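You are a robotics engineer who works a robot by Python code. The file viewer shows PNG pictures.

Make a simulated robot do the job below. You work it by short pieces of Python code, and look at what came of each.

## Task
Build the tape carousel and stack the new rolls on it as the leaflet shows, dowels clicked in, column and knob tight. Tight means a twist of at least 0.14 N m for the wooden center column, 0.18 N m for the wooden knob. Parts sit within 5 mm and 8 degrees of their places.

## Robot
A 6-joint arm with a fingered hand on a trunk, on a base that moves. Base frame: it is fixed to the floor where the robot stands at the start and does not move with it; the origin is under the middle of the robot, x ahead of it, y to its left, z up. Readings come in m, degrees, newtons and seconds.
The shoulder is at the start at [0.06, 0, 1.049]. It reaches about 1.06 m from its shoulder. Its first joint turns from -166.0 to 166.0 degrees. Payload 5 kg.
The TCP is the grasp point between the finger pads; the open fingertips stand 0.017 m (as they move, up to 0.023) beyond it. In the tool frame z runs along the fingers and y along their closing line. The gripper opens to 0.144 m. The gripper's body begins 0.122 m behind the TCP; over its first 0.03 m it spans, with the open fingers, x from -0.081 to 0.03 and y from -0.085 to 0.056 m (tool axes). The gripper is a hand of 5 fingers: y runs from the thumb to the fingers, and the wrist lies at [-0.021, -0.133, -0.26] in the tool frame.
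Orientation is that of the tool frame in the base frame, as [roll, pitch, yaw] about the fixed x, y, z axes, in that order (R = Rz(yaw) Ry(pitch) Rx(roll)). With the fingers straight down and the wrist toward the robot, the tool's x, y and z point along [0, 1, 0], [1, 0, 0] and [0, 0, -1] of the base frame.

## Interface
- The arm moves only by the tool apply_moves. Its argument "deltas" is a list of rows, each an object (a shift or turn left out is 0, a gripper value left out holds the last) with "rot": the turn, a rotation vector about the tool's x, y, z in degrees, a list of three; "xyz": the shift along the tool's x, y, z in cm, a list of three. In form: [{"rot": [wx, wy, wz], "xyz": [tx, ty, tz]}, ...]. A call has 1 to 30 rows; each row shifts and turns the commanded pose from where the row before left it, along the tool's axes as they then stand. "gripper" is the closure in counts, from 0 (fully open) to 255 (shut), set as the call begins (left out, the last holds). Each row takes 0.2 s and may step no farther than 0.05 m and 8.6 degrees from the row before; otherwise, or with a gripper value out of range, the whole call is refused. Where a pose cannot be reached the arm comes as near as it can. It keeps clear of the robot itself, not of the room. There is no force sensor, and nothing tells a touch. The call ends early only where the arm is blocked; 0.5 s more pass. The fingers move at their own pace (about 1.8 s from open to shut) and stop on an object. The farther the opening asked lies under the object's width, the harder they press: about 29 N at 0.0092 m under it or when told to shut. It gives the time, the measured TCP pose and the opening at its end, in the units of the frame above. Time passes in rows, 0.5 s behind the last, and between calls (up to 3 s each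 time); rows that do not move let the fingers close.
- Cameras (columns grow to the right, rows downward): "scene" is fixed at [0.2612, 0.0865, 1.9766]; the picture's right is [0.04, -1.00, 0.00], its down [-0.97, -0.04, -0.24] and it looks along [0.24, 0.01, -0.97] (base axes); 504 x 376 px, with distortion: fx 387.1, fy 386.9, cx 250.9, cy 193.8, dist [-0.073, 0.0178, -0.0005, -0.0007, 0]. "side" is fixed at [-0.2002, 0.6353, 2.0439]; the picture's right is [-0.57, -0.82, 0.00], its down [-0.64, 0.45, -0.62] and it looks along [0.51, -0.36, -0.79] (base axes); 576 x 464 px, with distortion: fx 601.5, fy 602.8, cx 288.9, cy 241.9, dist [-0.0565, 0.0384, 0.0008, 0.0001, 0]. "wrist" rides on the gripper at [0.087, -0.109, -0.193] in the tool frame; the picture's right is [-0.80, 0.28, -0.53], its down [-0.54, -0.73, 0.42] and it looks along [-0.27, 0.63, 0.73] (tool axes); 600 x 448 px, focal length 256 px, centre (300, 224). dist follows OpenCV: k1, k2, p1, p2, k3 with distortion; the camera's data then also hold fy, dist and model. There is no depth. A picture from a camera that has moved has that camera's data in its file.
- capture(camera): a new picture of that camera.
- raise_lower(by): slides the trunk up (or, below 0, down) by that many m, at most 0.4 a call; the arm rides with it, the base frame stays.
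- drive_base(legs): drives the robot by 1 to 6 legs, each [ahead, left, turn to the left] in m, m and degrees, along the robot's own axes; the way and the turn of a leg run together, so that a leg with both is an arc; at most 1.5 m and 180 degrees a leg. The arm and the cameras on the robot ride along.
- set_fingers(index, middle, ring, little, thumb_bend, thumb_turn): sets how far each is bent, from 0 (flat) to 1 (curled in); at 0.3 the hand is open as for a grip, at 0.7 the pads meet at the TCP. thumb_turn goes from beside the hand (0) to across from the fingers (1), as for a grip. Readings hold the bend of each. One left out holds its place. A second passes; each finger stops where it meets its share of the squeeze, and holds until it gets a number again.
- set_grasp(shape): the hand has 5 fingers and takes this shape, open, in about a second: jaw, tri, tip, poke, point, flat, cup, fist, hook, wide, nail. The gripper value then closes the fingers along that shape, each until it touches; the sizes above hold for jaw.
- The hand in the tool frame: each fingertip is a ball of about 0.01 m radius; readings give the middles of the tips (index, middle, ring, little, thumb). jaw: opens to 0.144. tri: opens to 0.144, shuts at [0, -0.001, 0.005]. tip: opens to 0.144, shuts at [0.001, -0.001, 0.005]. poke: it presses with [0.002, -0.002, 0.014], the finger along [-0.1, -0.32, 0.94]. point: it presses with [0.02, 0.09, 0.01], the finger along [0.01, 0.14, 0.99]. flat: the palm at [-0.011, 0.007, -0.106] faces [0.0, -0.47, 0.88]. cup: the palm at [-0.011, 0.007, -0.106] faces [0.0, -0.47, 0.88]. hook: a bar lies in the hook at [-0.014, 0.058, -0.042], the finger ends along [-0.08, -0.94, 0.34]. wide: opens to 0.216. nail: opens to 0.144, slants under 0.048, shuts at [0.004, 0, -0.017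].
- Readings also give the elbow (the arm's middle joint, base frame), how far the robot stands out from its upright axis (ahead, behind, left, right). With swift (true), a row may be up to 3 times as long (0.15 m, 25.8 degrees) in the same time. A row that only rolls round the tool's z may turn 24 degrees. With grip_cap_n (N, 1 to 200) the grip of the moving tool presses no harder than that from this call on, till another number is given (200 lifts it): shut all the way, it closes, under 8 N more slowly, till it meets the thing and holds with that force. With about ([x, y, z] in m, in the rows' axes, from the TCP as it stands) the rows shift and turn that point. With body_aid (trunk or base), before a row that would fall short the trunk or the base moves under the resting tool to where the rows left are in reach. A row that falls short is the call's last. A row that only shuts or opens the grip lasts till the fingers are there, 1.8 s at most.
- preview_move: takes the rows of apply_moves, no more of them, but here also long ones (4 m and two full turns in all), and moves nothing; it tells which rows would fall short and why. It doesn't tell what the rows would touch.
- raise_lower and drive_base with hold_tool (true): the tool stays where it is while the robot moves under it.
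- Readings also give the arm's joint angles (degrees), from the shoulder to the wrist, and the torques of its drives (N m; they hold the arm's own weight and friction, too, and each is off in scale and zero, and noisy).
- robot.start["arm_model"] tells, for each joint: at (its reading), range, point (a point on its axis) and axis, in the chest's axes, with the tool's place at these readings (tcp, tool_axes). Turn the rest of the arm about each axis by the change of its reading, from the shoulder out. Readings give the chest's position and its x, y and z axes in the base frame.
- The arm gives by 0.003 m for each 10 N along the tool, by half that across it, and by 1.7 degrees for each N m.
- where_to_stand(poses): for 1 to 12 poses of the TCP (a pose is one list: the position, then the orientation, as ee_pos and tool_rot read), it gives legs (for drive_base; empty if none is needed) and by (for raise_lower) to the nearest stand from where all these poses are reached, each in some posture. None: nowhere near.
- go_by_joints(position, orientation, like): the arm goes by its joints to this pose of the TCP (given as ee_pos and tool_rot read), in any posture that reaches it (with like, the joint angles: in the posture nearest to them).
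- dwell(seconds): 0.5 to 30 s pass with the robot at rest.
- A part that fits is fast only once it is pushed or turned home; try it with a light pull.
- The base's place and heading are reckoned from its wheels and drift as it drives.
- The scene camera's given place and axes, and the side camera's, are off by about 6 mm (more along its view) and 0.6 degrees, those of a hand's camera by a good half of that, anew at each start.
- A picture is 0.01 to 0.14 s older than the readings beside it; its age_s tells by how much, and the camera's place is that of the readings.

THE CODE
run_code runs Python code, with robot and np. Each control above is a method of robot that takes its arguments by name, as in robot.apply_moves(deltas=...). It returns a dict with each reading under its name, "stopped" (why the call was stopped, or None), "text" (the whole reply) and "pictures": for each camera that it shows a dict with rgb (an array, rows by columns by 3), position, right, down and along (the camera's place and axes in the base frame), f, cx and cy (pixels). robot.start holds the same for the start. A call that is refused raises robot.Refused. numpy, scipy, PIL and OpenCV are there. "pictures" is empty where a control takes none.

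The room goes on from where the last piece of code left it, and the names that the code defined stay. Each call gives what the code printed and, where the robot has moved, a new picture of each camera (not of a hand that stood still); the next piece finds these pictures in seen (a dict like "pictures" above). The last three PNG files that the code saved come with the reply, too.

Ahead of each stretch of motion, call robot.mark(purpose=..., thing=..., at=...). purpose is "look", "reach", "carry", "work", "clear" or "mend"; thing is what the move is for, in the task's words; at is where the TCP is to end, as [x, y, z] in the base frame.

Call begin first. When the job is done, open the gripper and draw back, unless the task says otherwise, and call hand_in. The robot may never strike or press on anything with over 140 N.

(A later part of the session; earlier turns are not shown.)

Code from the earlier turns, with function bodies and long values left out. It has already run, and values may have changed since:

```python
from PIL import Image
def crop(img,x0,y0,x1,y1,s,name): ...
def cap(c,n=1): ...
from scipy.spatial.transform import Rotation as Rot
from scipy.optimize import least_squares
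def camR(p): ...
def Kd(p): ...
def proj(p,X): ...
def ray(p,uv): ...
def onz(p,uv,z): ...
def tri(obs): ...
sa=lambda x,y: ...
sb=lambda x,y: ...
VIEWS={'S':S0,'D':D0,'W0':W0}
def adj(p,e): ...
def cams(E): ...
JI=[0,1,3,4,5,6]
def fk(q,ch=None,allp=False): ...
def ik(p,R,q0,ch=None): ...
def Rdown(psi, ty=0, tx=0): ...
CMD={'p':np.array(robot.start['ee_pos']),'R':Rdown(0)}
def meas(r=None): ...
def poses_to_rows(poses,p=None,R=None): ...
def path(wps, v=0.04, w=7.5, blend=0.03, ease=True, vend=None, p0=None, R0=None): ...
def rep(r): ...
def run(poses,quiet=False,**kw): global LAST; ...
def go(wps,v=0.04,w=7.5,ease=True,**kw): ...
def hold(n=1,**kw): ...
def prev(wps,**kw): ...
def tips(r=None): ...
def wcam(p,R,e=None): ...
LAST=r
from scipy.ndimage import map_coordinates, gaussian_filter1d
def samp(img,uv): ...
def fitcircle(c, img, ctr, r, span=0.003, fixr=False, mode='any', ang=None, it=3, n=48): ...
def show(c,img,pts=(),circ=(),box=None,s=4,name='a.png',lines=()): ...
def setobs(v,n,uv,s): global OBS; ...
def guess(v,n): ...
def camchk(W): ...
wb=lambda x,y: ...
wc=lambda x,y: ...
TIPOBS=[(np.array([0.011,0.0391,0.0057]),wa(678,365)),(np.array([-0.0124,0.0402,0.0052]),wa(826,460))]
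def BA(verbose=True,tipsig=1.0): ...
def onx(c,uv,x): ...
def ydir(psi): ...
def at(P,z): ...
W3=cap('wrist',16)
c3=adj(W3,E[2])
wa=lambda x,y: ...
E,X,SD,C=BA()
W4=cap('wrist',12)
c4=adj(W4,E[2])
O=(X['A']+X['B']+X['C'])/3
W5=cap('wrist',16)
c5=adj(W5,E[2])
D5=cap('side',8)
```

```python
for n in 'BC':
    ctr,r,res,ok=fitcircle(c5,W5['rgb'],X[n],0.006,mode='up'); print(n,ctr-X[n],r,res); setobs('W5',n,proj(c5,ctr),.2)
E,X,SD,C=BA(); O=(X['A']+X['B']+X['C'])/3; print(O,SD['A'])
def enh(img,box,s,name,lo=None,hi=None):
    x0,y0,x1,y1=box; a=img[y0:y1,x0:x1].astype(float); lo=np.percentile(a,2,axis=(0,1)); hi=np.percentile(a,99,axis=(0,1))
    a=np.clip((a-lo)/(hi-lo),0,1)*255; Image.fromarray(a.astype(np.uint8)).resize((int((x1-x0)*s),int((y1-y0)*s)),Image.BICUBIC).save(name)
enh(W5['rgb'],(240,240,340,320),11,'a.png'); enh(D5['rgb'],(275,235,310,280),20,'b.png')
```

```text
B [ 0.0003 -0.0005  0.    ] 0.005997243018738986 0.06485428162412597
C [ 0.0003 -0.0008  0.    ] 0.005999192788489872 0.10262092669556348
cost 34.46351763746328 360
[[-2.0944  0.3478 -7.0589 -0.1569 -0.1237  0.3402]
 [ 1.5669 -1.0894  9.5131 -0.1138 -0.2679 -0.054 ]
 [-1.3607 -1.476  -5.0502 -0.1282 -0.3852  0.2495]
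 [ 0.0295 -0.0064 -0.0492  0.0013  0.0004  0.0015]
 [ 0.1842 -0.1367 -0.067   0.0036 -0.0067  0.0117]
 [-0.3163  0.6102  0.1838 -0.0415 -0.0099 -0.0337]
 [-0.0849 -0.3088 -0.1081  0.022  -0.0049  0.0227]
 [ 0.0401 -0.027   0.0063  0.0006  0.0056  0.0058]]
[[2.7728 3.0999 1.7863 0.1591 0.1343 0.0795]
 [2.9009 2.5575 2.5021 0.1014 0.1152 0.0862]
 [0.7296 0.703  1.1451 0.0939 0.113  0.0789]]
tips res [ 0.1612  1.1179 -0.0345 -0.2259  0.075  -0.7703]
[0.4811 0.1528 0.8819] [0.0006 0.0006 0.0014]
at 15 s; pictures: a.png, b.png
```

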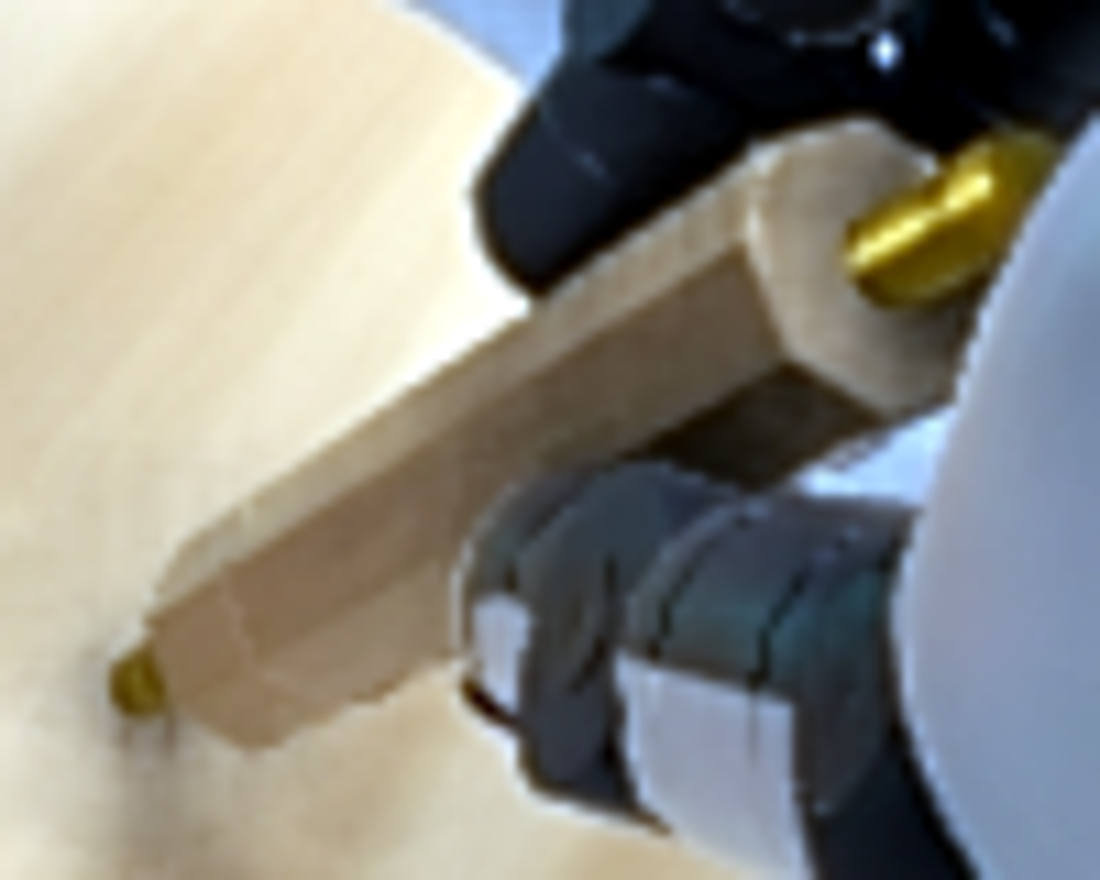

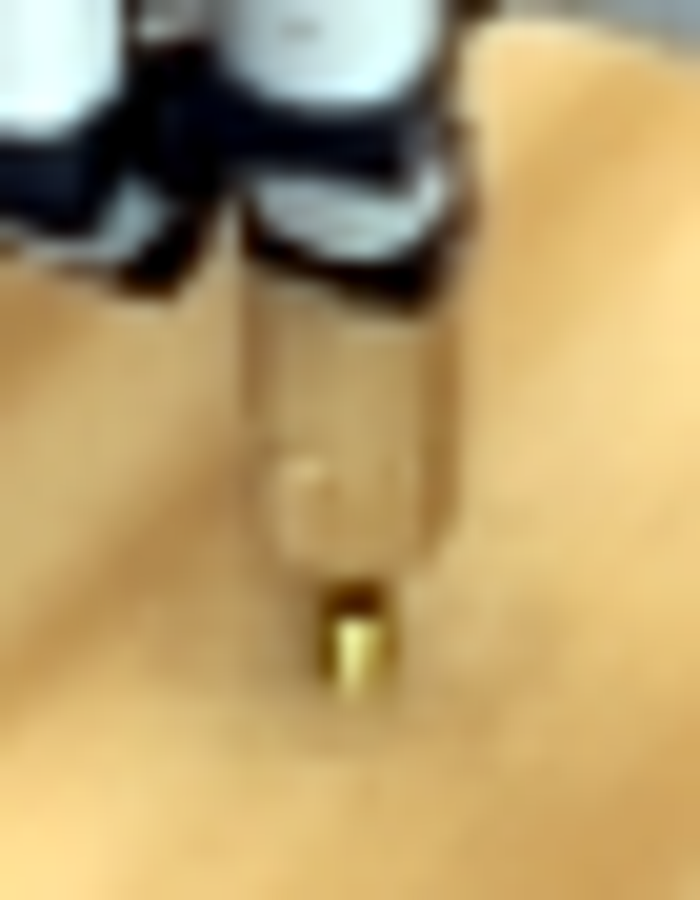

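```python
wa=lambda x,y:np.array([240+x/11,240+y/11])
top=[(860,118),(760,152),(745,240),(790,362),(888,420)]; bot=[None,(185,545),(145,625),(168,708),(250,750)]
cw=C['W5']; cd=adj(D5,E[1])
def f(x):
    b=x[:3]; ax=np.array([x[3],x[4],1]); ax/=np.linalg.norm(ax); r=[]
    for k in range(5):
        a=x[5]+sg*k*np.pi/4; d=np.array([np.cos(a),np.sin(a),0]); d-=ax*(d@ax)
        r+=list((proj(cw,b+ax*x[7]+d*x[6])-wa(*top[k]))/.5)
        if bot[k]: r+=list((proj(cw,b+d*x[6])-wa(*bot[k]))/.4)
    r.append((proj(cd,b+ax*.012)[0]-(275+353.5/20))/.2); r.append((proj(cd,b+ax*.035)[0]-(275+351/20))/.3)
    r.append((x[7]-.114)/.001); r.append((x[6]-.0125)/.0005); r.append((b[2]-(.997-.0850))/.001)
    return np.array(r)
best=None
for sg in (1,-1):
  for a0 in range(0,360,90):
    s=least_squares(f,[O[0],O[1],.912,0,0,np.radians(a0),.0125,.114],x_scale=[.001]*3+[.01,.01,.1,.001,.001])
    if best is None or s.cost<best[0]: best=(s.cost,s.x,sg,np.sqrt(np.diag(np.linalg.inv(s.jac.T@s.jac))))
print(best); x=best[1]; print('bottom-O',(x[:3]-O)*1000,'tilt',np.degrees(x[3:5]),'in tool',CMD['R'].T@(x[:3]-CMD['p'])*1000, CMD['R'].T@(x[:3]+np.array([x[3],x[4],1])*.081-CMD['p'])*1000)
print('stud top z',[ (z,proj(cd,at(O,z))) for z in (.882,.892,.896)], 235+597/20)
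```

```text
(np.float64(6.155664268647449), array([ 0.4817,  0.1531,  0.9123, -0.025 ,  0.0242,  2.4807,  0.0123,  0.1142]), 1, array([0.0003, 0.0004, 0.0007, 0.0027, 0.0076, 0.0164, 0.0002, 0.0009]))
bottom-O [ 0.6255  0.2648 30.4116] tilt [-1.4331  1.3852] in tool [-0.9681 -0.3489 84.6533] [-0.1926  2.3601  3.6533]
stud top z [(0.882, array([292.8458, 268.0681])), (0.892, array([292.8546, 265.5787])), (0.896, array([292.8581, 264.5751]))] 264.85
at 15 s; pictures: none, as the robot has not moved
```

```python
def align(a):
    a=a/np.linalg.norm(a); v=np.cross(a,[0,0,1.]); s=np.linalg.norm(v)
    return Rot.from_rotvec(v/s*np.arcsin(s)).as_matrix() if s>1e-9 else np.eye(3)
HELD={'b':np.array([-0.0009,-0.0002,0.0847]),'Rc':align(np.array([-0.7,-2.2,81.]))}
def hp(P,psi):
    R=Rdown(psi)@HELD['Rc']; return np.array(P)-R@HELD['b'],R
def jac(q,ch):
    p,R=fk(q,ch); J=np.zeros((6,6))
    for k,i in enumerate(JI):
        q2=np.array(q,float); q2[i]+=0.01; p2,R2=fk(q2,ch)
        J[:3,k]=(p2-p)/np.radians(.01); J[3:,k]=Rot.from_matrix(R2@R.T).as_rotvec()/np.radians(.01)
    return J
def wrench(r,r0):
    J=jac(r['joint angles'],np.array(r['chest position'])); d=(np.array(r['joint torques'])-np.array(r0['joint torques']))[JI]
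    sg=np.array([.6,.8,.6,.2,.15,.06]); pr=np.array([8,8,30,.5,.5,.5])
    A=np.r_[J.T/sg[:,None],np.diag(1/pr)]; w=np.linalg.lstsq(A,np.r_[d/sg,np.zeros(6)],rcond=None)[0]
    print('dtau',np.round(d,2),'hand exerts',np.round(w,2)); return w
r0=LAST
go([hp(at(O,0.902),120)+(0.008,),hp(at(O,0.891),120)+(0.004,)]); tips(); wrench(LAST,r0)
W6=cap('wrist',10); camchk(W6); D6=cap('side',6)
enh(W6['rgb'],(230,230,350,330),9,'a.png'); enh(D6['rgb'],(270,235,315,285),18,'b.png')
```

```text
t 16.8 pos [0.483  0.1505 0.9769] err mm [ 1.  -0.4  1.2] deg [-0.15  0.15 -0.01] gap 0.0138 stop None
tips
[[  11.7   16.7    6. ]
 [ -13.6   14.8    3.8]
 [ -35.1   -6.1  -92.7]
 [ -52.    -8.4 -100.1]
 [   0.   -17.5    2.5]]
bend
[0.66, 0.68, 1.0, 1.0, 0.66, 1.0]
q
[-4.5, 15.0, 0.0, 101.3, 2.7, 101.6, -156.6]
tq
[-0.22, -21.9, 0.36, -13.6, 1.79, 1.64, -0.17]
chest
[0.0014, 0.0008, 1.0481]
dtau [ 0.68 -0.69  0.67 -0.15 -0.11 -0.12] hand exerts [-1.1  -1.43 -0.14  0.25 -0.27 -0.05]
cam in cmd frame [  85.4712 -110.3461 -194.1575] rot [0.0138 0.1474 0.0893]
at 17 s; pictures: scene, wrist, side, a.png, b.png
```

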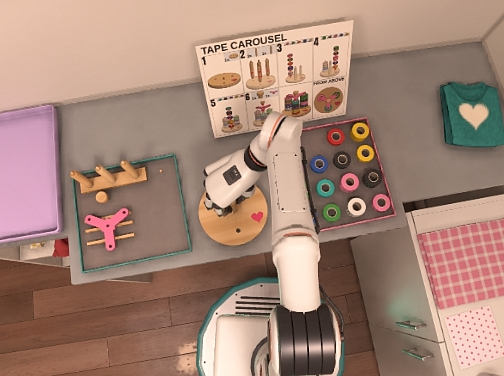

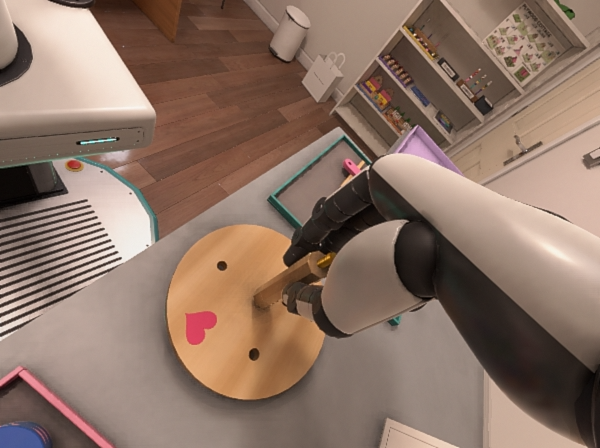

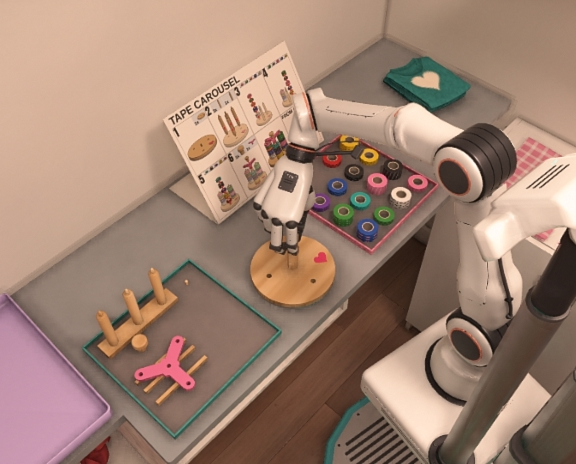

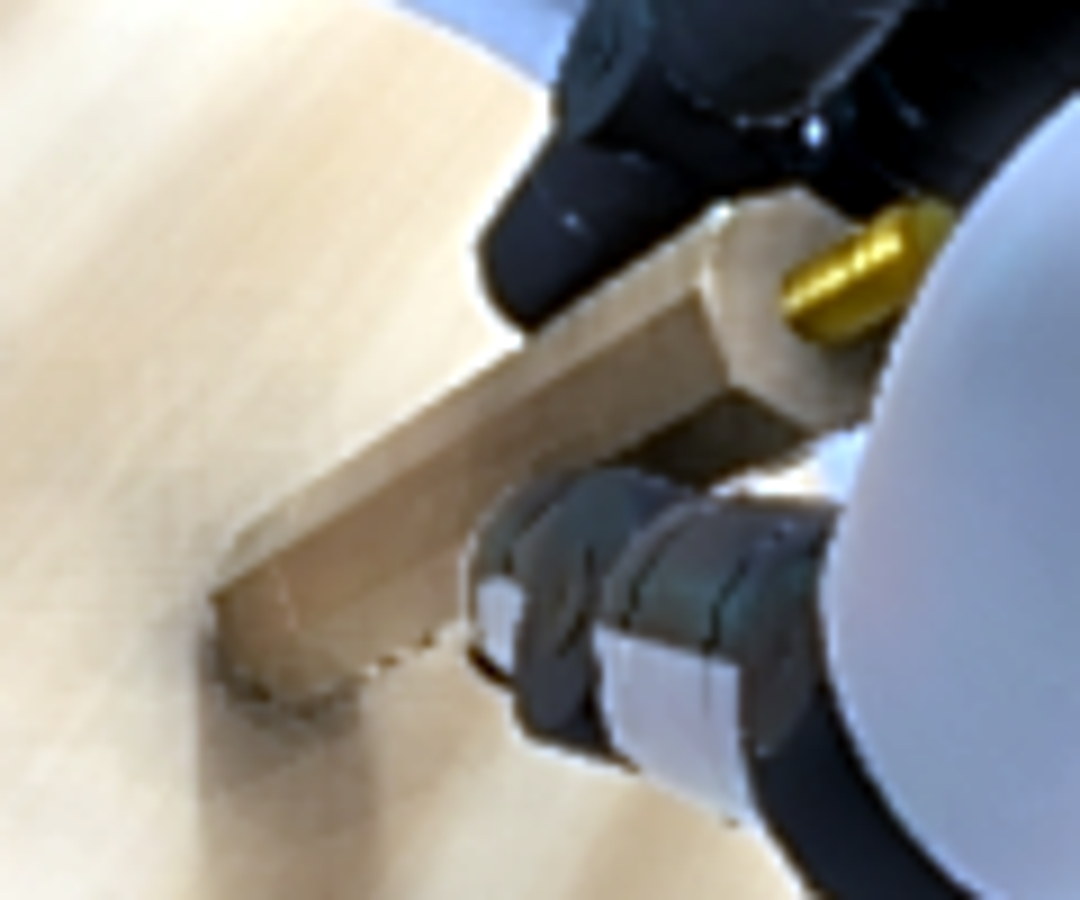

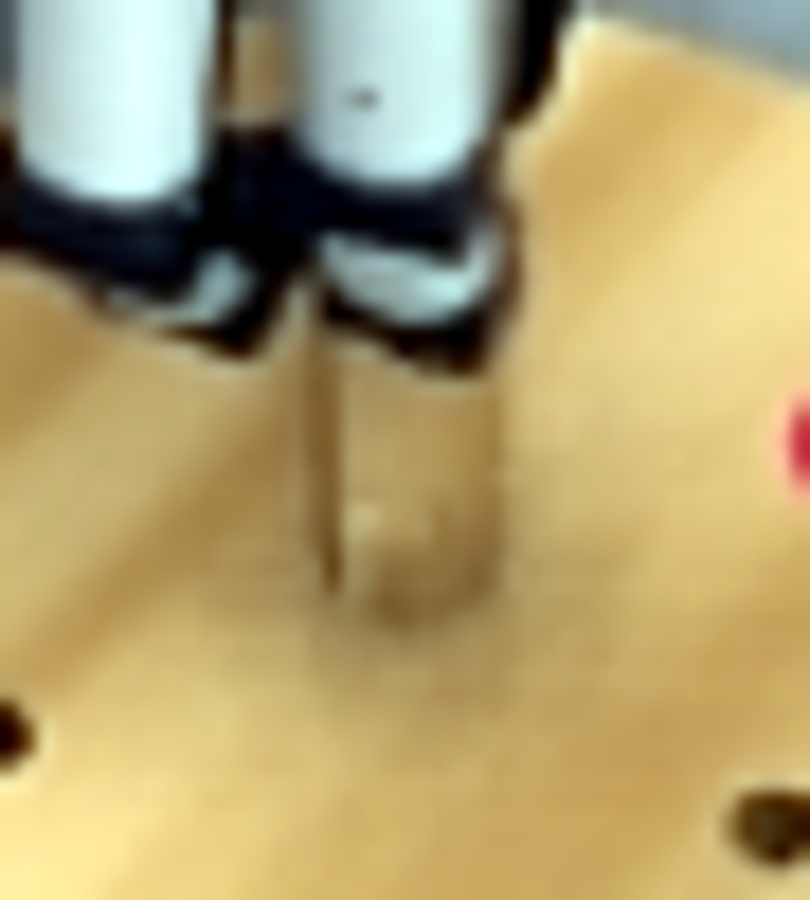

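```python
r0=LAST
go([hp(at(O,0.885),120)+(0.003,)]); tips(); wrench(LAST,r0)
W7=cap('wrist',10); camchk(W7)
enh(W7['rgb'],(230,230,350,330),9,'a.png')
```

```text
t 17.8 pos [0.4822 0.1526 0.9722] err mm [0.2 1.7 2.5] deg [-0.1   0.06 -0.01] gap 0.0139 stop None
tips
[[  11.8   17.2    5. ]
 [ -13.6   14.8    3.8]
 [ -35.1   -6.1  -92.7]
 [ -52.    -8.4 -100.1]
 [  -0.2  -16.8    4.4]]
bend
[0.66, 0.68, 1.0, 1.0, 0.66, 1.0]
q
[-4.6, 15.1, 0.0, 101.7, 3.1, 100.8, -156.6]
tq
[-0.19, -20.41, 0.27, -12.39, 1.28, 1.14, -0.01]
chest
[0.0012, 0.0009, 1.0482]
dtau [ 0.03  1.49  1.21 -0.51 -0.5   0.16] hand exerts [-0.1  -0.   -3.69 -0.21  0.01 -0.16]
cam in cmd frame [  85.2725 -108.3609 -195.1057] rot [0.0655 0.1294 0.1403]
at 18 s; pictures: scene, wrist, side, a.png
```

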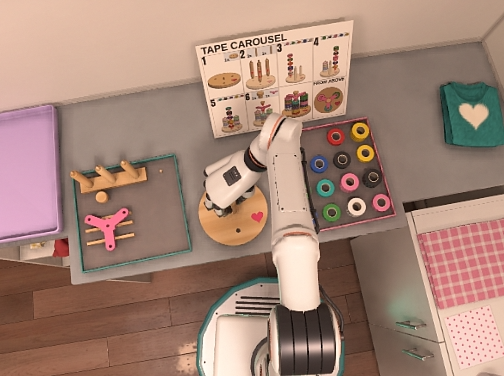

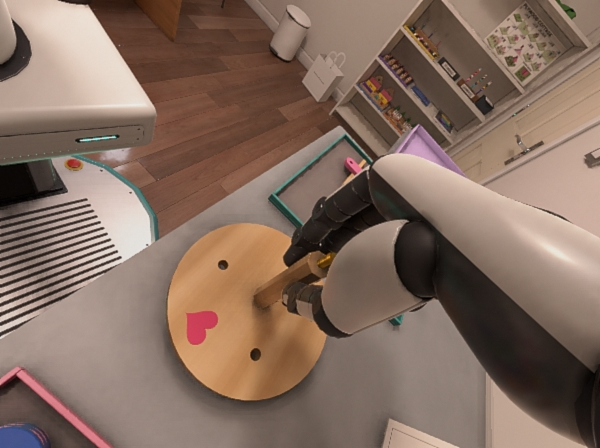

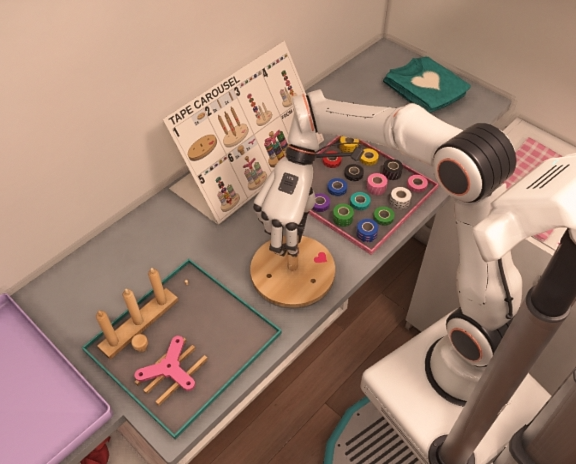

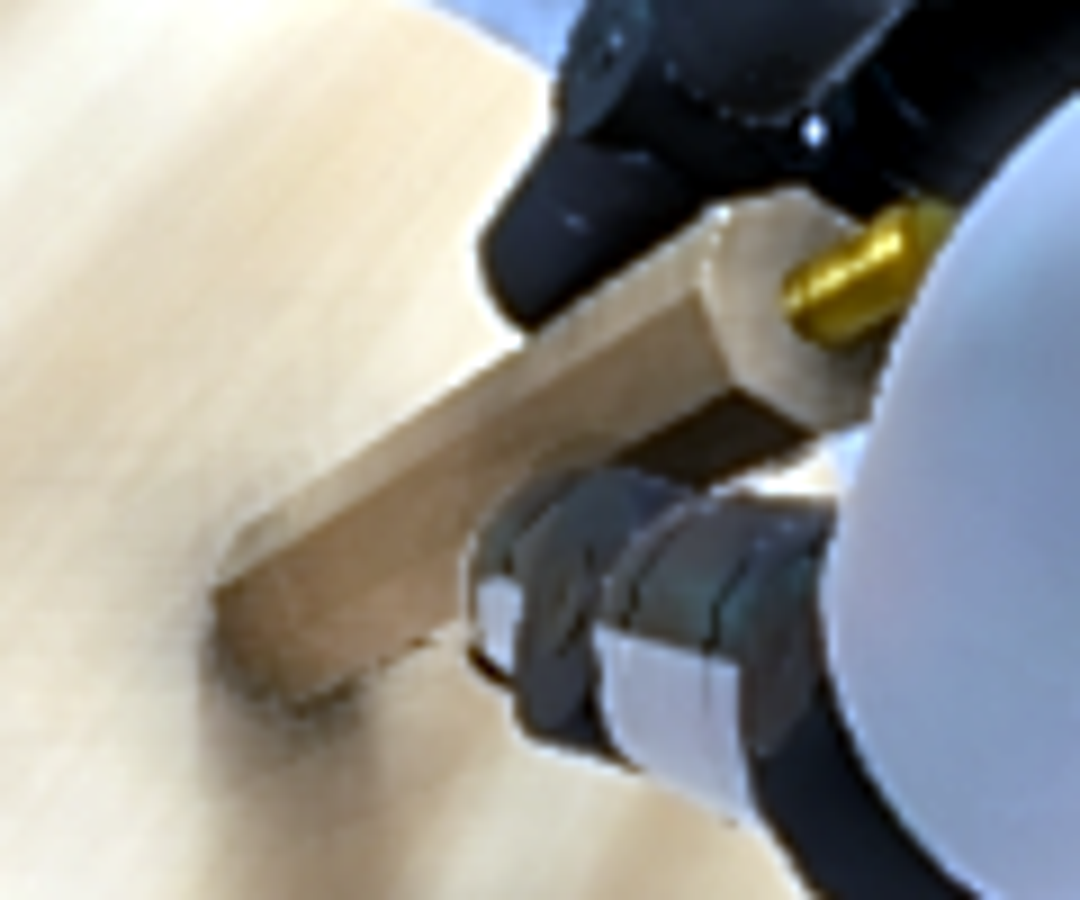

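```python
def screw(P,psi0,psi1,z0,z1,w=8,**kw):
    n=int(np.ceil(abs(psi1-psi0)/w))
    ts=np.r_[0.5,np.arange(1,n)+0.5,n]/n if n>1 else np.array([.5,1])
    return run([hp(at(P,z0+(z1-z0)*t),psi0+(psi1-psi0)*t) for t in ts],**kw)
def holes(c,img):
    for n in 'ABC':
        ctr,r,res,ok=fitcircle(c,img,X[n],0.006,mode='up',span=.004)
        d=ctr-O; d0=X[n]-O
        print(' ',n,np.round((ctr-X[n])[:2]*1000,1),'r %.1f res %.2f'%(r*1000,res),'ang %.1f'%np.degrees(np.arctan2(d0[0]*d[1]-d0[1]*d[0],d0[:2]@d[:2])),end=';')
    print()
def look(n=8):
    W=cap('wrist',n); D=cap('side',3); S=cap('scene',3); return W,adj(W,E[2]),D,adj(D,E[1]),S,adj(S,E[0])
robot.mark(purpose='work',thing='wooden center column',at=at(O,0.966).tolist())
screw(O,120,30,0.885,0.8835); tips(); wrench(LAST,r0)
W,cw,D,cd,S,cs=look(); camchk(W); holes(cw,W['rgb']); holes(cd,D['rgb'])
enh(W['rgb'],(230,230,350,330),9,'a.png')
```

```text
t 20.7 pos [0.4769 0.1502 0.9723] err mm [-2.3 -1.7  4.1] deg [-0.15 -0.14  0.29] gap 0.0138 stop None
tips
[[  13.5   16.1    4.9]
 [ -13.5   14.9    3.7]
 [ -35.1   -6.1  -92.7]
 [ -52.    -8.4 -100.1]
 [  -0.7  -16.6    2.7]]
bend
[0.67, 0.68, 1.0, 1.0, 0.66, 1.0]
q
[-11.0, -16.0, 0.0, 136.0, 21.3, 30.1, -49.1]
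tq
[1.25, -9.44, 0.46, -14.83, 0.09, -1.81, -0.26]
chest
[0.0, 0.0011, 1.0481]
dtau [ 1.47 12.46 -1.23 -1.7  -3.45 -0.09] hand exerts [ 27.06   4.65 -22.53  -1.01   1.45  -0.36]
cam in cmd frame [  86.9763 -109.0759 -195.2104] rot [-0.0265 -0.1779  0.2118]
  A [0.7 1.1] r 6.0 res 0.08 ang -0.4;  B [-1.5 -4.4] r 8.6 res 0.50 ang -3.9;  C [0.5 1.3] r 6.1 res 0.07 ang -1.0;
  A [-0.  -0.1] r 5.8 res 0.13 ang 0.0;  B [3. 3.] r 9.7 res 0.65 ang 4.0;  C [ 0.2 -0. ] r 5.9 res 0.19 ang 0.1;
at 21 s; pictures: scene, wrist, side, a.png
```

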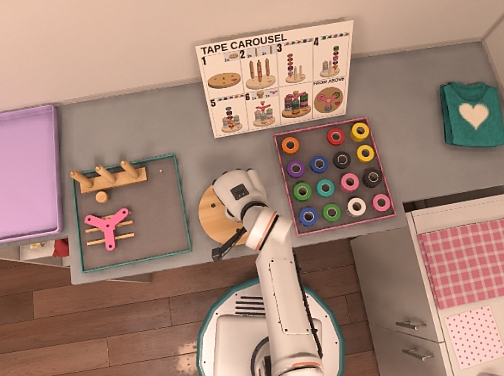

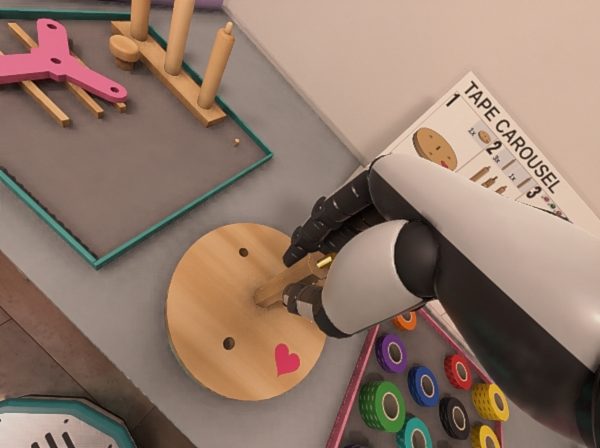

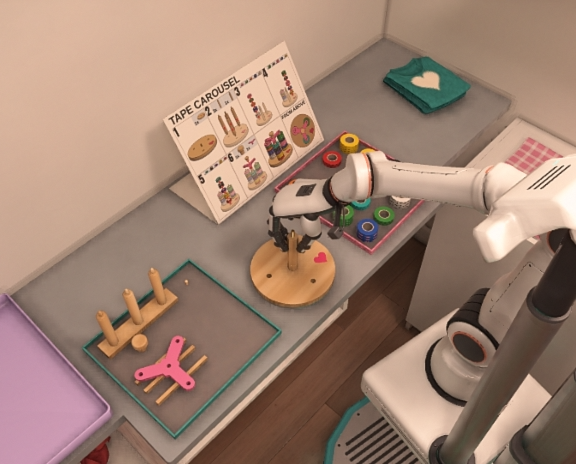

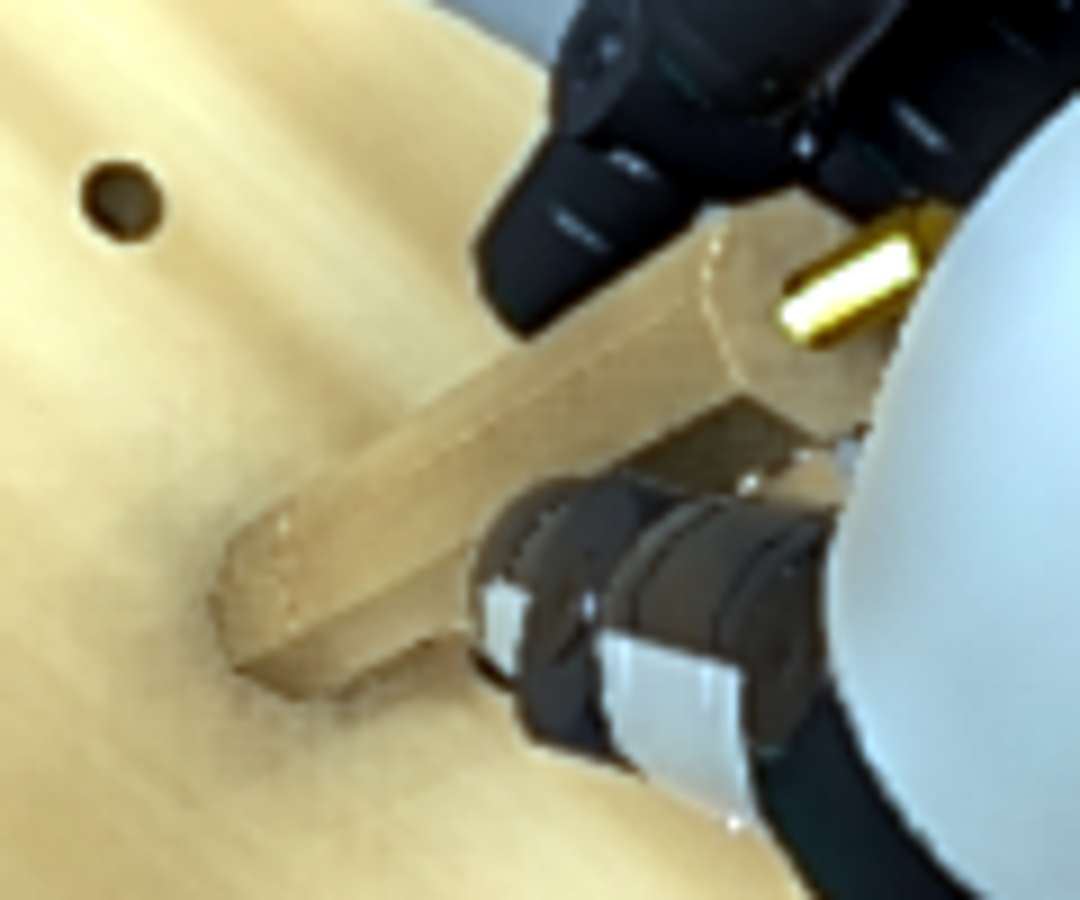

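```python
screw(O,30,-60,0.8835,0.8825); tips()
W,cw,D,cd,S,cs=look(); camchk(W); holes(cw,W['rgb']); holes(cd,D['rgb'])
enh(W['rgb'],(230,230,350,330),9,'a.png')
```

```text
t 23.7 pos [0.4804 0.1537 0.9724] err mm [ 0.2 -1.   5.2] deg [-0.12 -0.08  0.19] gap 0.0132 stop None
tips
[[  11.4   14.7    6.1]
 [ -13.9   14.5    4.3]
 [ -35.1   -6.1  -92.7]
 [ -52.    -8.4 -100.1]
 [  -1.1  -17.2    2.7]]
bend
[0.67, 0.68, 1.0, 1.0, 0.66, 1.0]
q
[-38.8, 1.4, 0.0, 119.0, -65.3, 84.8, 91.9]
tq
[0.01, -13.59, 0.35, -12.42, -1.93, -0.43, -0.02]
chest
[0.0005, 0.0014, 1.0481]
cam in cmd frame [  88.4592 -110.7647 -195.8437] rot [-0.3728 -0.081   0.1833]
  A [0.6 1.2] r 6.0 res 0.07 ang -0.3;  B [0.4 1. ] r 5.9 res 0.12 ang 1.0;  C [0.2 1.1] r 5.9 res 0.08 ang -1.0;
  A [-0.  -0.1] r 5.8 res 0.09 ang -0.0;  B [-1.6  0.1] r 4.9 res 0.56 ang -1.0;  C [ 0.2 -0.1] r 5.9 res 0.15 ang 0.2;
at 24 s; pictures: scene, wrist, side, a.png
```

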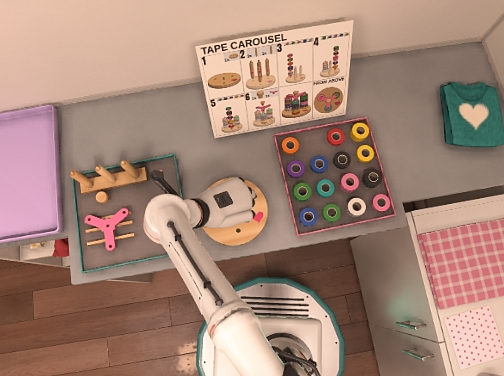

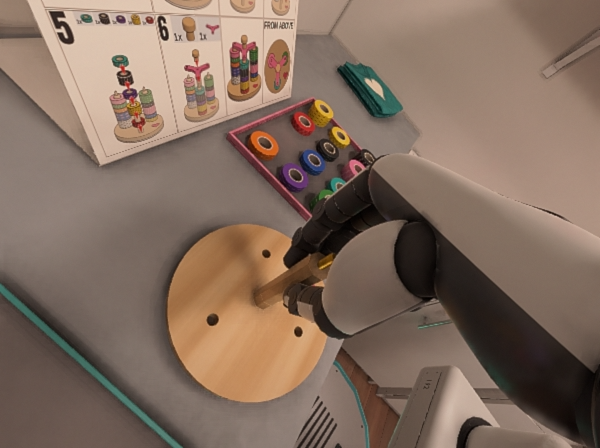

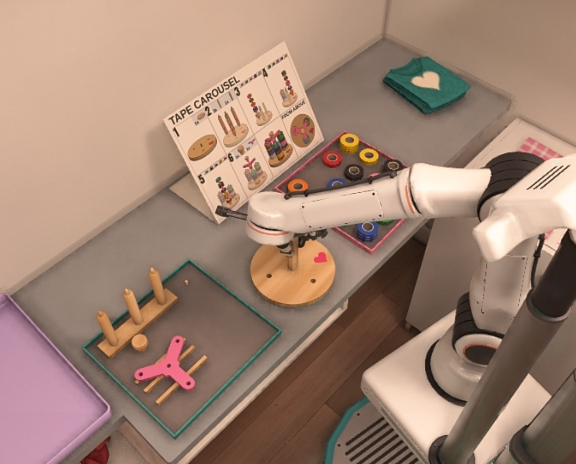

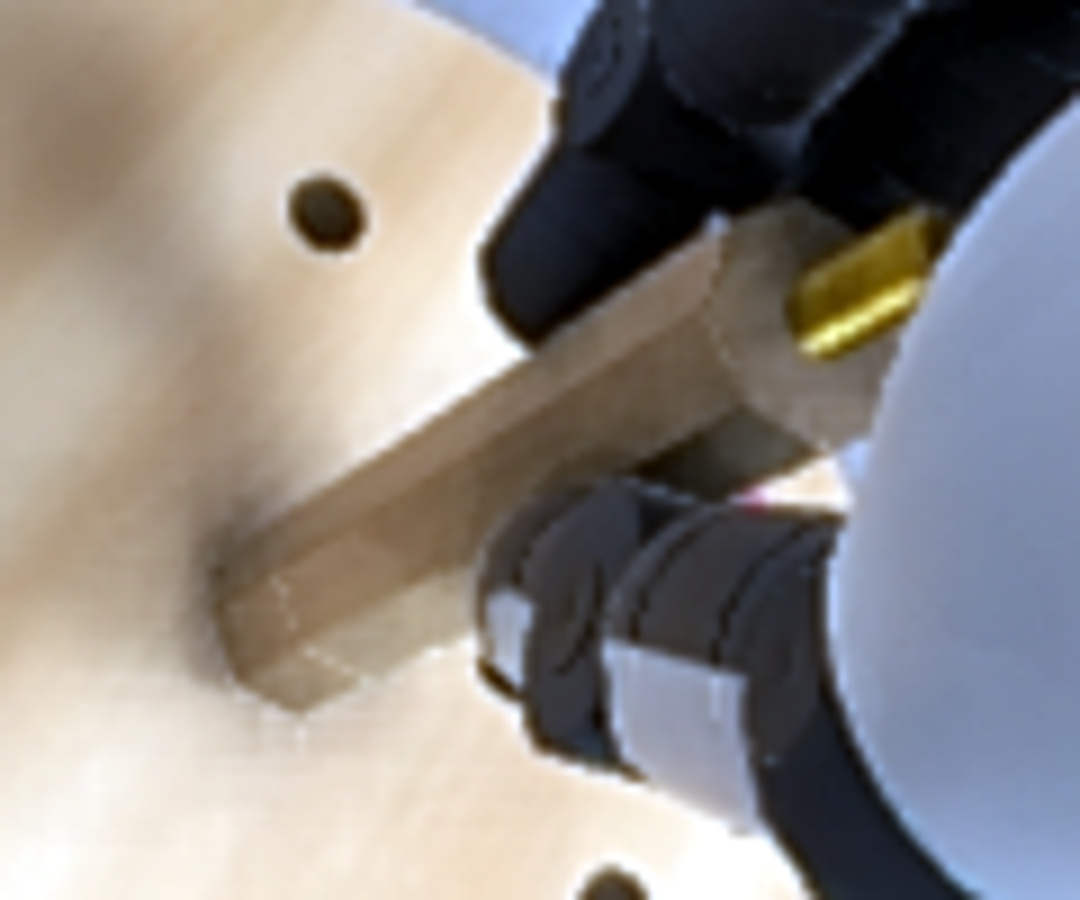

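```python
def discfit(c,img,ctr0=None,r0=0.1):
    ctr0=O if ctr0 is None else ctr0
    # only the part of the rim that is not hidden by the hand and lies on the far/left side of the picture
    th=np.arange(0,360,3.); P=ctr0+r0*np.c_[np.cos(np.radians(th)),np.sin(np.radians(th)),0*th]; u=proj(c,P)
    ok=(u[:,0]<280)|(u[:,1]>352)&(u[:,0]<320); ok&=(u[:,1]<444)&(u[:,0]>3)
    return fitcircle(c,img,ctr0,r0,span=.004,ang=th[ok],mode='any')
for nm,Wx in (('W5',W5),('W6',W6),('W7',W7),('now',W)):
    c=adj(Wx,E[2]); ctr,r,res,ok=discfit(c,Wx['rgb']); h=c['position'][2]-O[2]
    print(nm,(ctr-O)*1000,r*1000,res,ok,'cam h',h*1000,'by size',h*100/r)
Wm60=W
crop(W['rgb'],35,0,305,170,4.5,'a.png')
```

```text
W5 [ 0.071  -0.0345  0.    ] 100.10869962441124 0.08413874063979698 1.0 cam h 311.7658349104022 by size 311.4273145891298
W6 [0.3242 0.6912 0.    ] 100.5645099865883 0.0773544608900778 1.0 cam h 289.1286019240069 by size 287.5056040769913
W7 [-0.2996  2.2526  0.    ] 100.44241682563323 0.08011673237810768 1.0 cam h 284.1246768961576 by size 282.8731982717963
now [0.3937 1.0993 0.    ] 100.30439793917478 0.08003901996238294 1.0 cam h 282.30282095197555 by size 281.44610480904913
at 24 s; pictures: a.png
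```

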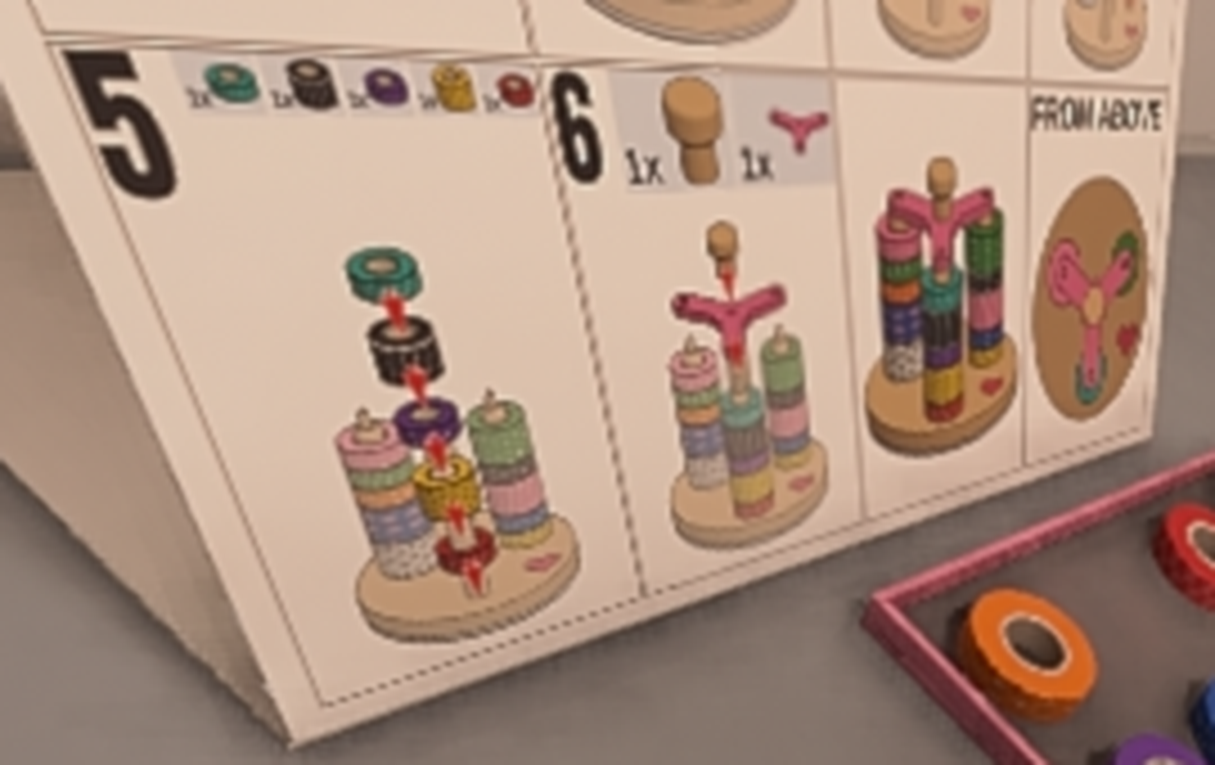

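```python
q=np.array(LAST['joint angles'])
for psi in range(-60,-241,-15):
    q,e=ik(*hp(at(O,.882),psi),q); print(psi,np.round(q),round(e,2))
screw(O,-60,-150,0.8825,0.8818); tips()
def colstate():
    W,cw,D,cd,S,cs=look(); camchk(W); holes(cw,W['rgb']); holes(cd,D['rgb'])
    ctr,r,res,ok=discfit(cw,W['rgb']); h=cw['position'][2]-O[2]; print('disc',(ctr-O)*1000,res,'cam h by size',h*100/r)
    enh(W['rgb'],(230,230,350,330),9,'a.png'); return W
W=colstate()
```

```text
-60 [-39.   2.   0. 119. -65.  84.  93.] 0.0
-75 [-38.   7.   0. 113. -64.  95.  98.] 0.0
-90 [-37.  13.   0. 106. -63. 105. 102.] 0.0
-105 [-34.  17.   0. 100. -62. 114. 107.] 0.0
-120 [-31.  21.   0.  94. -60. 123. 112.] 0.0
-135 [-28.  24.   0.  90. -57. 129. 118.] 0.0
-150 [-25.  26.   0.  87. -53. 133. 126.] 0.0
-165 [-21.  27.   0.  85. -46. 134. 136.] 0.0
-180 [-17.  27.   0.  86. -37. 132. 149.] 0.0
-195 [-14.  26.   0.  88. -27. 126. 162.] 0.0
-210 [-10.  24.   0.  90. -18. 122. 172.] 1.02
-225 [ -4.  24.   0.  92. -11. 122. 172.] 4.33
-240 [  3.  21.   0. 100.   1. 116. 172.] 7.54
t 26.5 pos [0.4822 0.1558 0.9709] err mm [-0.8  2.1  4.4] deg [-0.47  0.01 -0.01] gap 0.0132 stop None
tips
[[  11.4   14.7    6.1]
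 [ -14.1   14.7    4.6]
 [ -35.1   -6.1  -92.7]
 [ -52.    -8.4 -100.1]
 [  -1.1  -17.2    2.7]]
bend
[0.67, 0.68, 1.0, 1.0, 0.66, 1.0]
q
[-24.8, 26.2, 0.0, 86.3, -54.1, 134.5, 125.2]
tq
[0.38, -21.18, 0.17, -11.69, -0.72, -0.25, -0.01]
chest
[0.0013, 0.0011, 1.0483]
cam in cmd frame [  86.6605 -111.2299 -197.0724] rot [-0.4246  0.2444  0.1252]
  A [0.7 0.3] r 6.0 res 0.09 ang -0.6;  B [ 0.7 -0.2] r 6.0 res 0.09 ang 0.3;  C [-1.4 -0.4] r 7.4 res 0.36 ang -0.0;
  A [-0.  -0.2] r 5.8 res 0.14 ang -0.0;  B [-3.4  2.7] r 8.4 res 0.61 ang -0.4;  C [ 0.2 -0.1] r 5.9 res 0.14 ang 0.2;
disc [0.5913 0.0461 0.    ] 0.07614088179380696 cam h by size 281.56383218196356
at 27 s; pictures: scene, wrist, side, a.png
```

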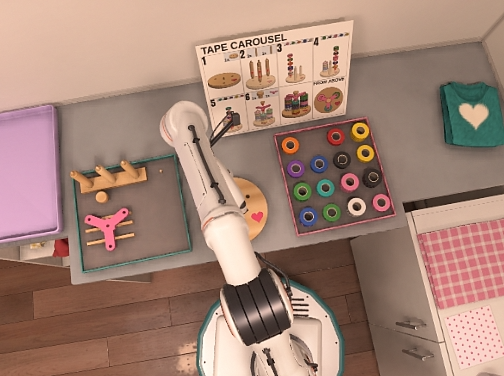

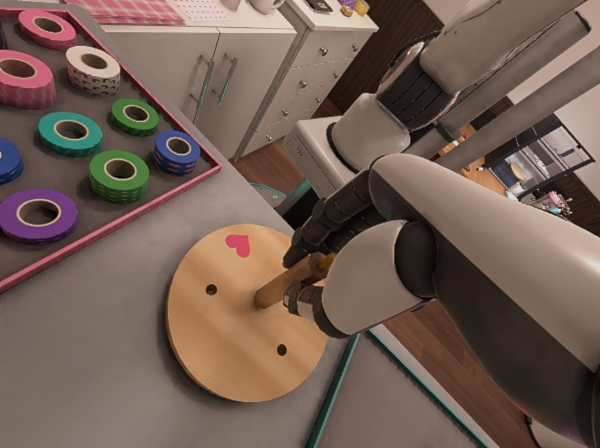

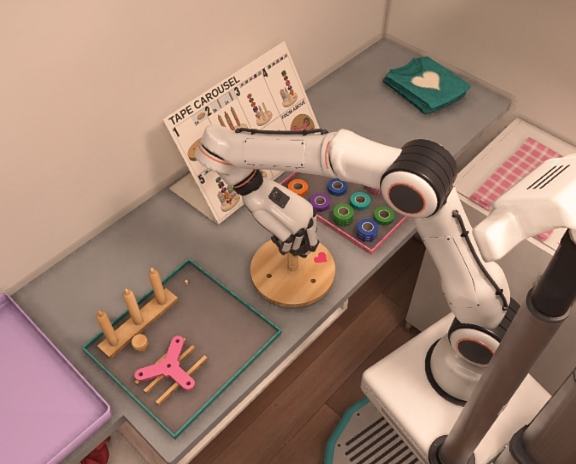

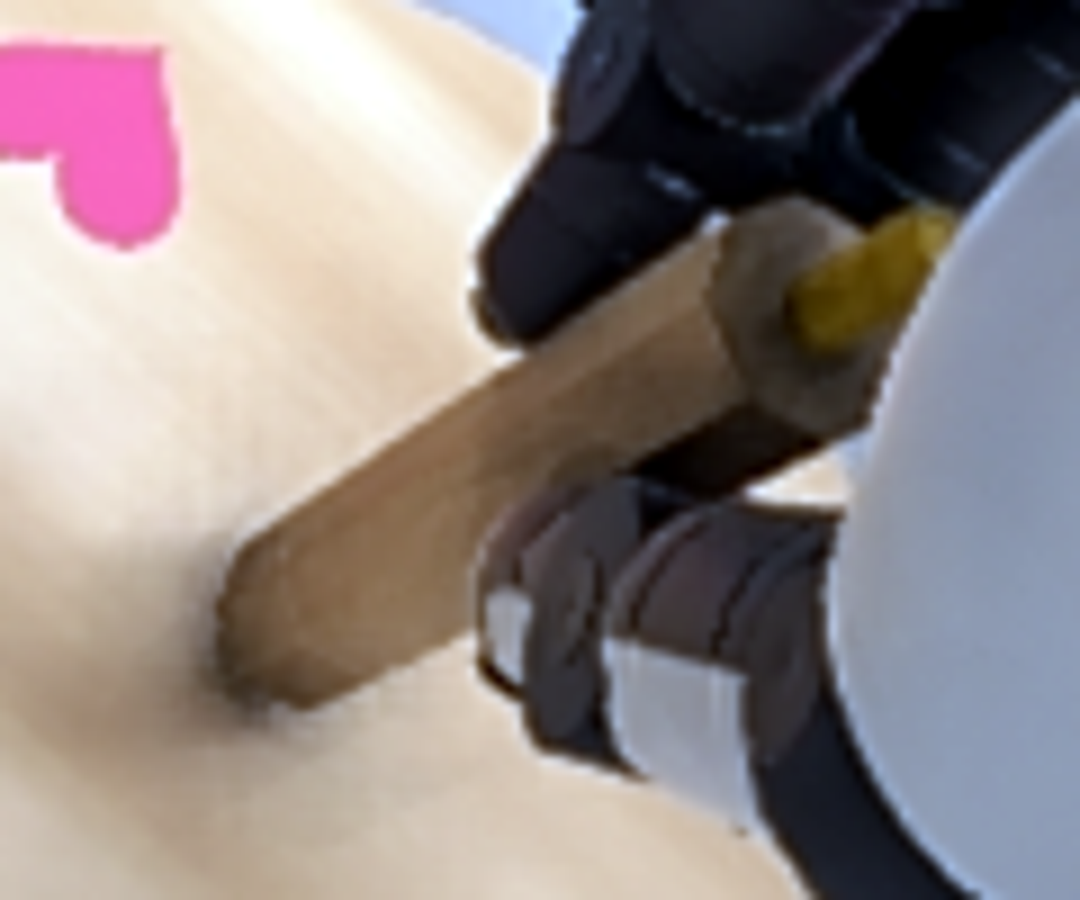

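```python
screw(O,-150,-195,0.8818,0.8818); tips(); r1=LAST
W=colstate()
```

```text
t 28.2 pos [0.483  0.1525 0.9703] err mm [-0.1  0.4  3.8] deg [-0.33  0.34 -0.01] gap 0.0137 stop None
tips
[[  12.    15.3    5. ]
 [ -12.1   15.1    5.2]
 [ -35.1   -6.1  -92.7]
 [ -52.    -8.4 -100.1]
 [  -0.7  -17.5    4.3]]
bend
[0.67, 0.68, 1.0, 1.0, 0.66, 1.0]
q
[-13.9, 25.7, 0.0, 87.1, -28.0, 127.6, 162.0]
tq
[1.17, -21.94, 0.31, -11.26, -0.19, 0.16, -0.11]
chest
[0.0013, 0.0009, 1.0483]
cam in cmd frame [  85.5376 -110.2503 -197.2556] rot [-0.1992  0.3517  0.0595]
  A [2.3 0.1] r 4.5 res 0.28 ang -2.1;  B [ 0.5 -0.3] r 6.1 res 0.08 ang 0.1;  C [ 0.2 -0.1] r 5.8 res 0.08 ang 0.1;
  A [ 0.  -0.1] r 5.9 res 0.14 ang -0.0;  B [-2.   0.9] r 5.9 res 0.19 ang -0.7;  C [ 0.2 -0.1] r 5.9 res 0.13 ang 0.2;
disc [0.3949 0.0009 0.    ] 0.08306451982329627 cam h by size 281.65675802284045
at 28 s; pictures: scene, wrist, side, a.png
```

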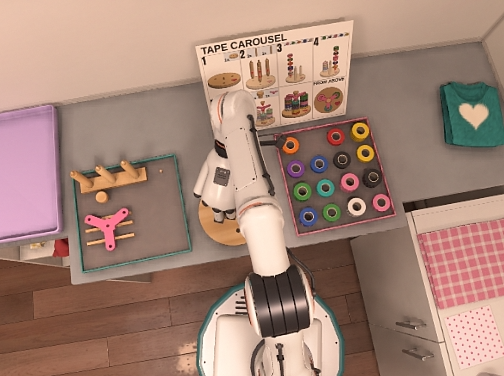

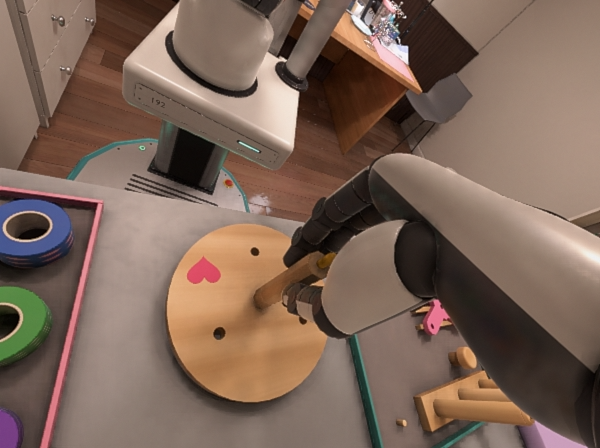

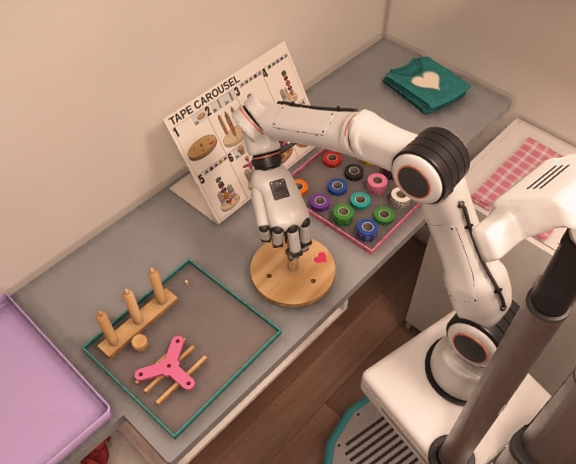

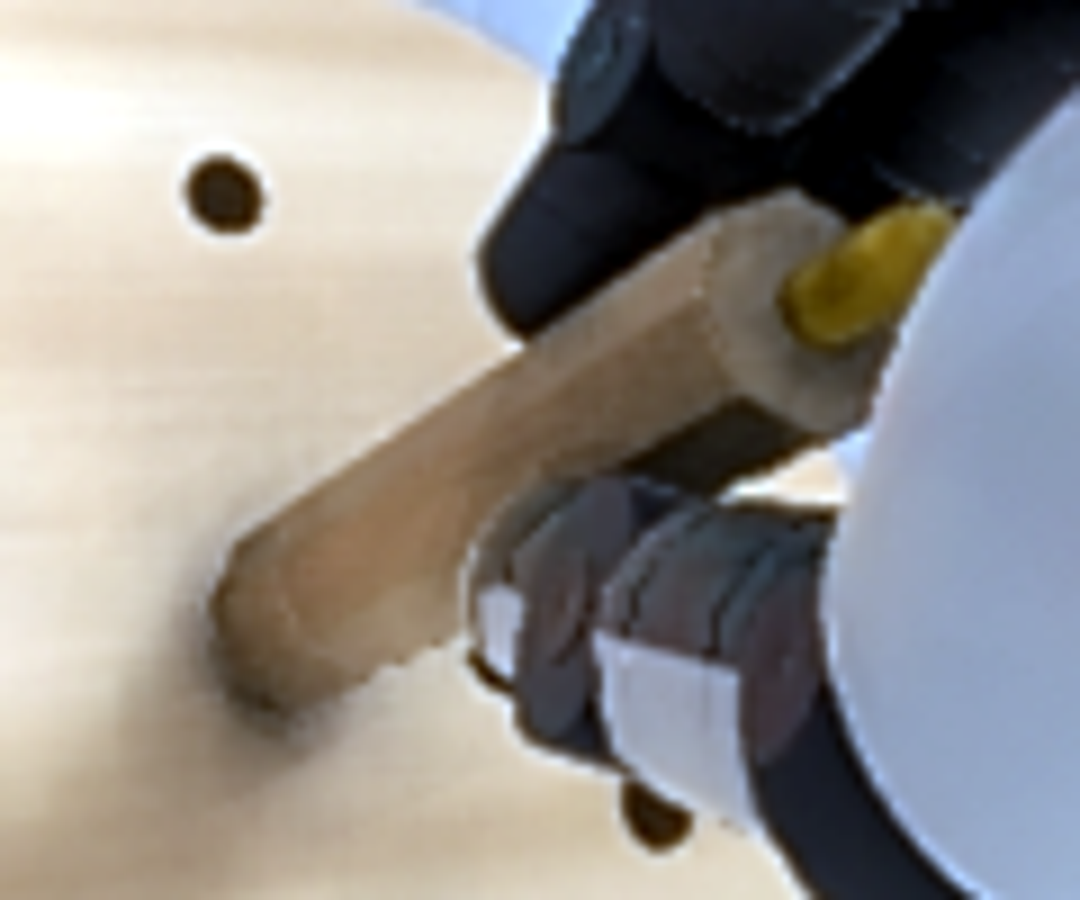

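```python
def edgepts(c,img,ctr,r,th,span=.002,mode='any'):
    dirs=np.c_[np.cos(th),np.sin(th),0*th]; rs=r+np.linspace(-span,span,81)
    P=ctr+dirs[:,None,:]*rs[None,:,None]; U=proj(c,P); prof=samp(img,U)
    g=gaussian_filter1d(prof,3,axis=1,order=1); s={'any':np.linalg.norm(g,axis=2),'up':g.sum(2),'down':-g.sum(2)}[mode]
    j=s.argmax(1); ok=(j>1)&(j<79); return U[np.arange(len(th)),j][ok]
def discpnp(Wx):
    c=adj(Wx,E[2]); img=Wx['rgb']; ctr,r,res,ok=discfit(c,img)
    th=np.radians(np.arange(0,360,2.)); u=proj(c,ctr+r*np.c_[np.cos(th),np.sin(th),0*th]); ok=(u[:,0]<280)|(u[:,1]>345)&(u[:,0]<322)
    U=edgepts(c,img,ctr,r,th[ok]); H={}
    for n in 'ABC':
        h,rr,res,ok=fitcircle(c,img,X[n]+ctr-O,0.006,mode='up')
        if res<.13 and abs(rr-.006)<.0003: H[n]=proj(c,h)
    Hn={n:(X[n]-O)/np.linalg.norm(X[n]-O)*.06 for n in 'ABC'}
    def f(e):
        c2=adj(c,e); P=onz(c2,U,O[2]); r=list((np.linalg.norm(P-O,axis=1)-.1)/.0002)
        for n in H: r+=list((proj(c2,O+Hn[n])-H[n])/.08)
        return np.r_[r,e[3:]/np.radians(.3)]
    s=least_squares(f,np.zeros(6),x_scale=.001,loss='cauchy'); c2=adj(c,s.x); d=c2['position']-O
    print('h %.2f rho %.2f dist %.2f'%(d[2]*1000,np.hypot(*d[:2])*1000,np.linalg.norm(d)*1000),'rot',np.degrees(s.x[3:]),list(H),round(s.cost,1)); return c2
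for Wx in (W5,W6,W7,Wm60,W): discpnp(Wx)
```

```text
h 311.09 rho 144.02 dist 342.81 rot [0.0968 0.0808 0.0331] ['B', 'C'] 26.6
h 287.67 rho 148.05 dist 323.53 rot [ 0.0089 -0.0814  0.0739] ['B', 'C'] 24.0
h 283.11 rho 148.03 dist 319.47 rot [-0.0003 -0.0633  0.0772] ['B', 'C'] 21.8
h 281.78 rho 148.62 dist 318.57 rot [ 0.1657 -0.2083  0.0276] ['A', 'B', 'C'] 20.9
h 281.51 rho 147.78 dist 317.94 rot [ 0.1515 -0.023   0.1014] ['A', 'B', 'C'] 23.7
at 28 s; pictures: none, as the robot has not moved
```

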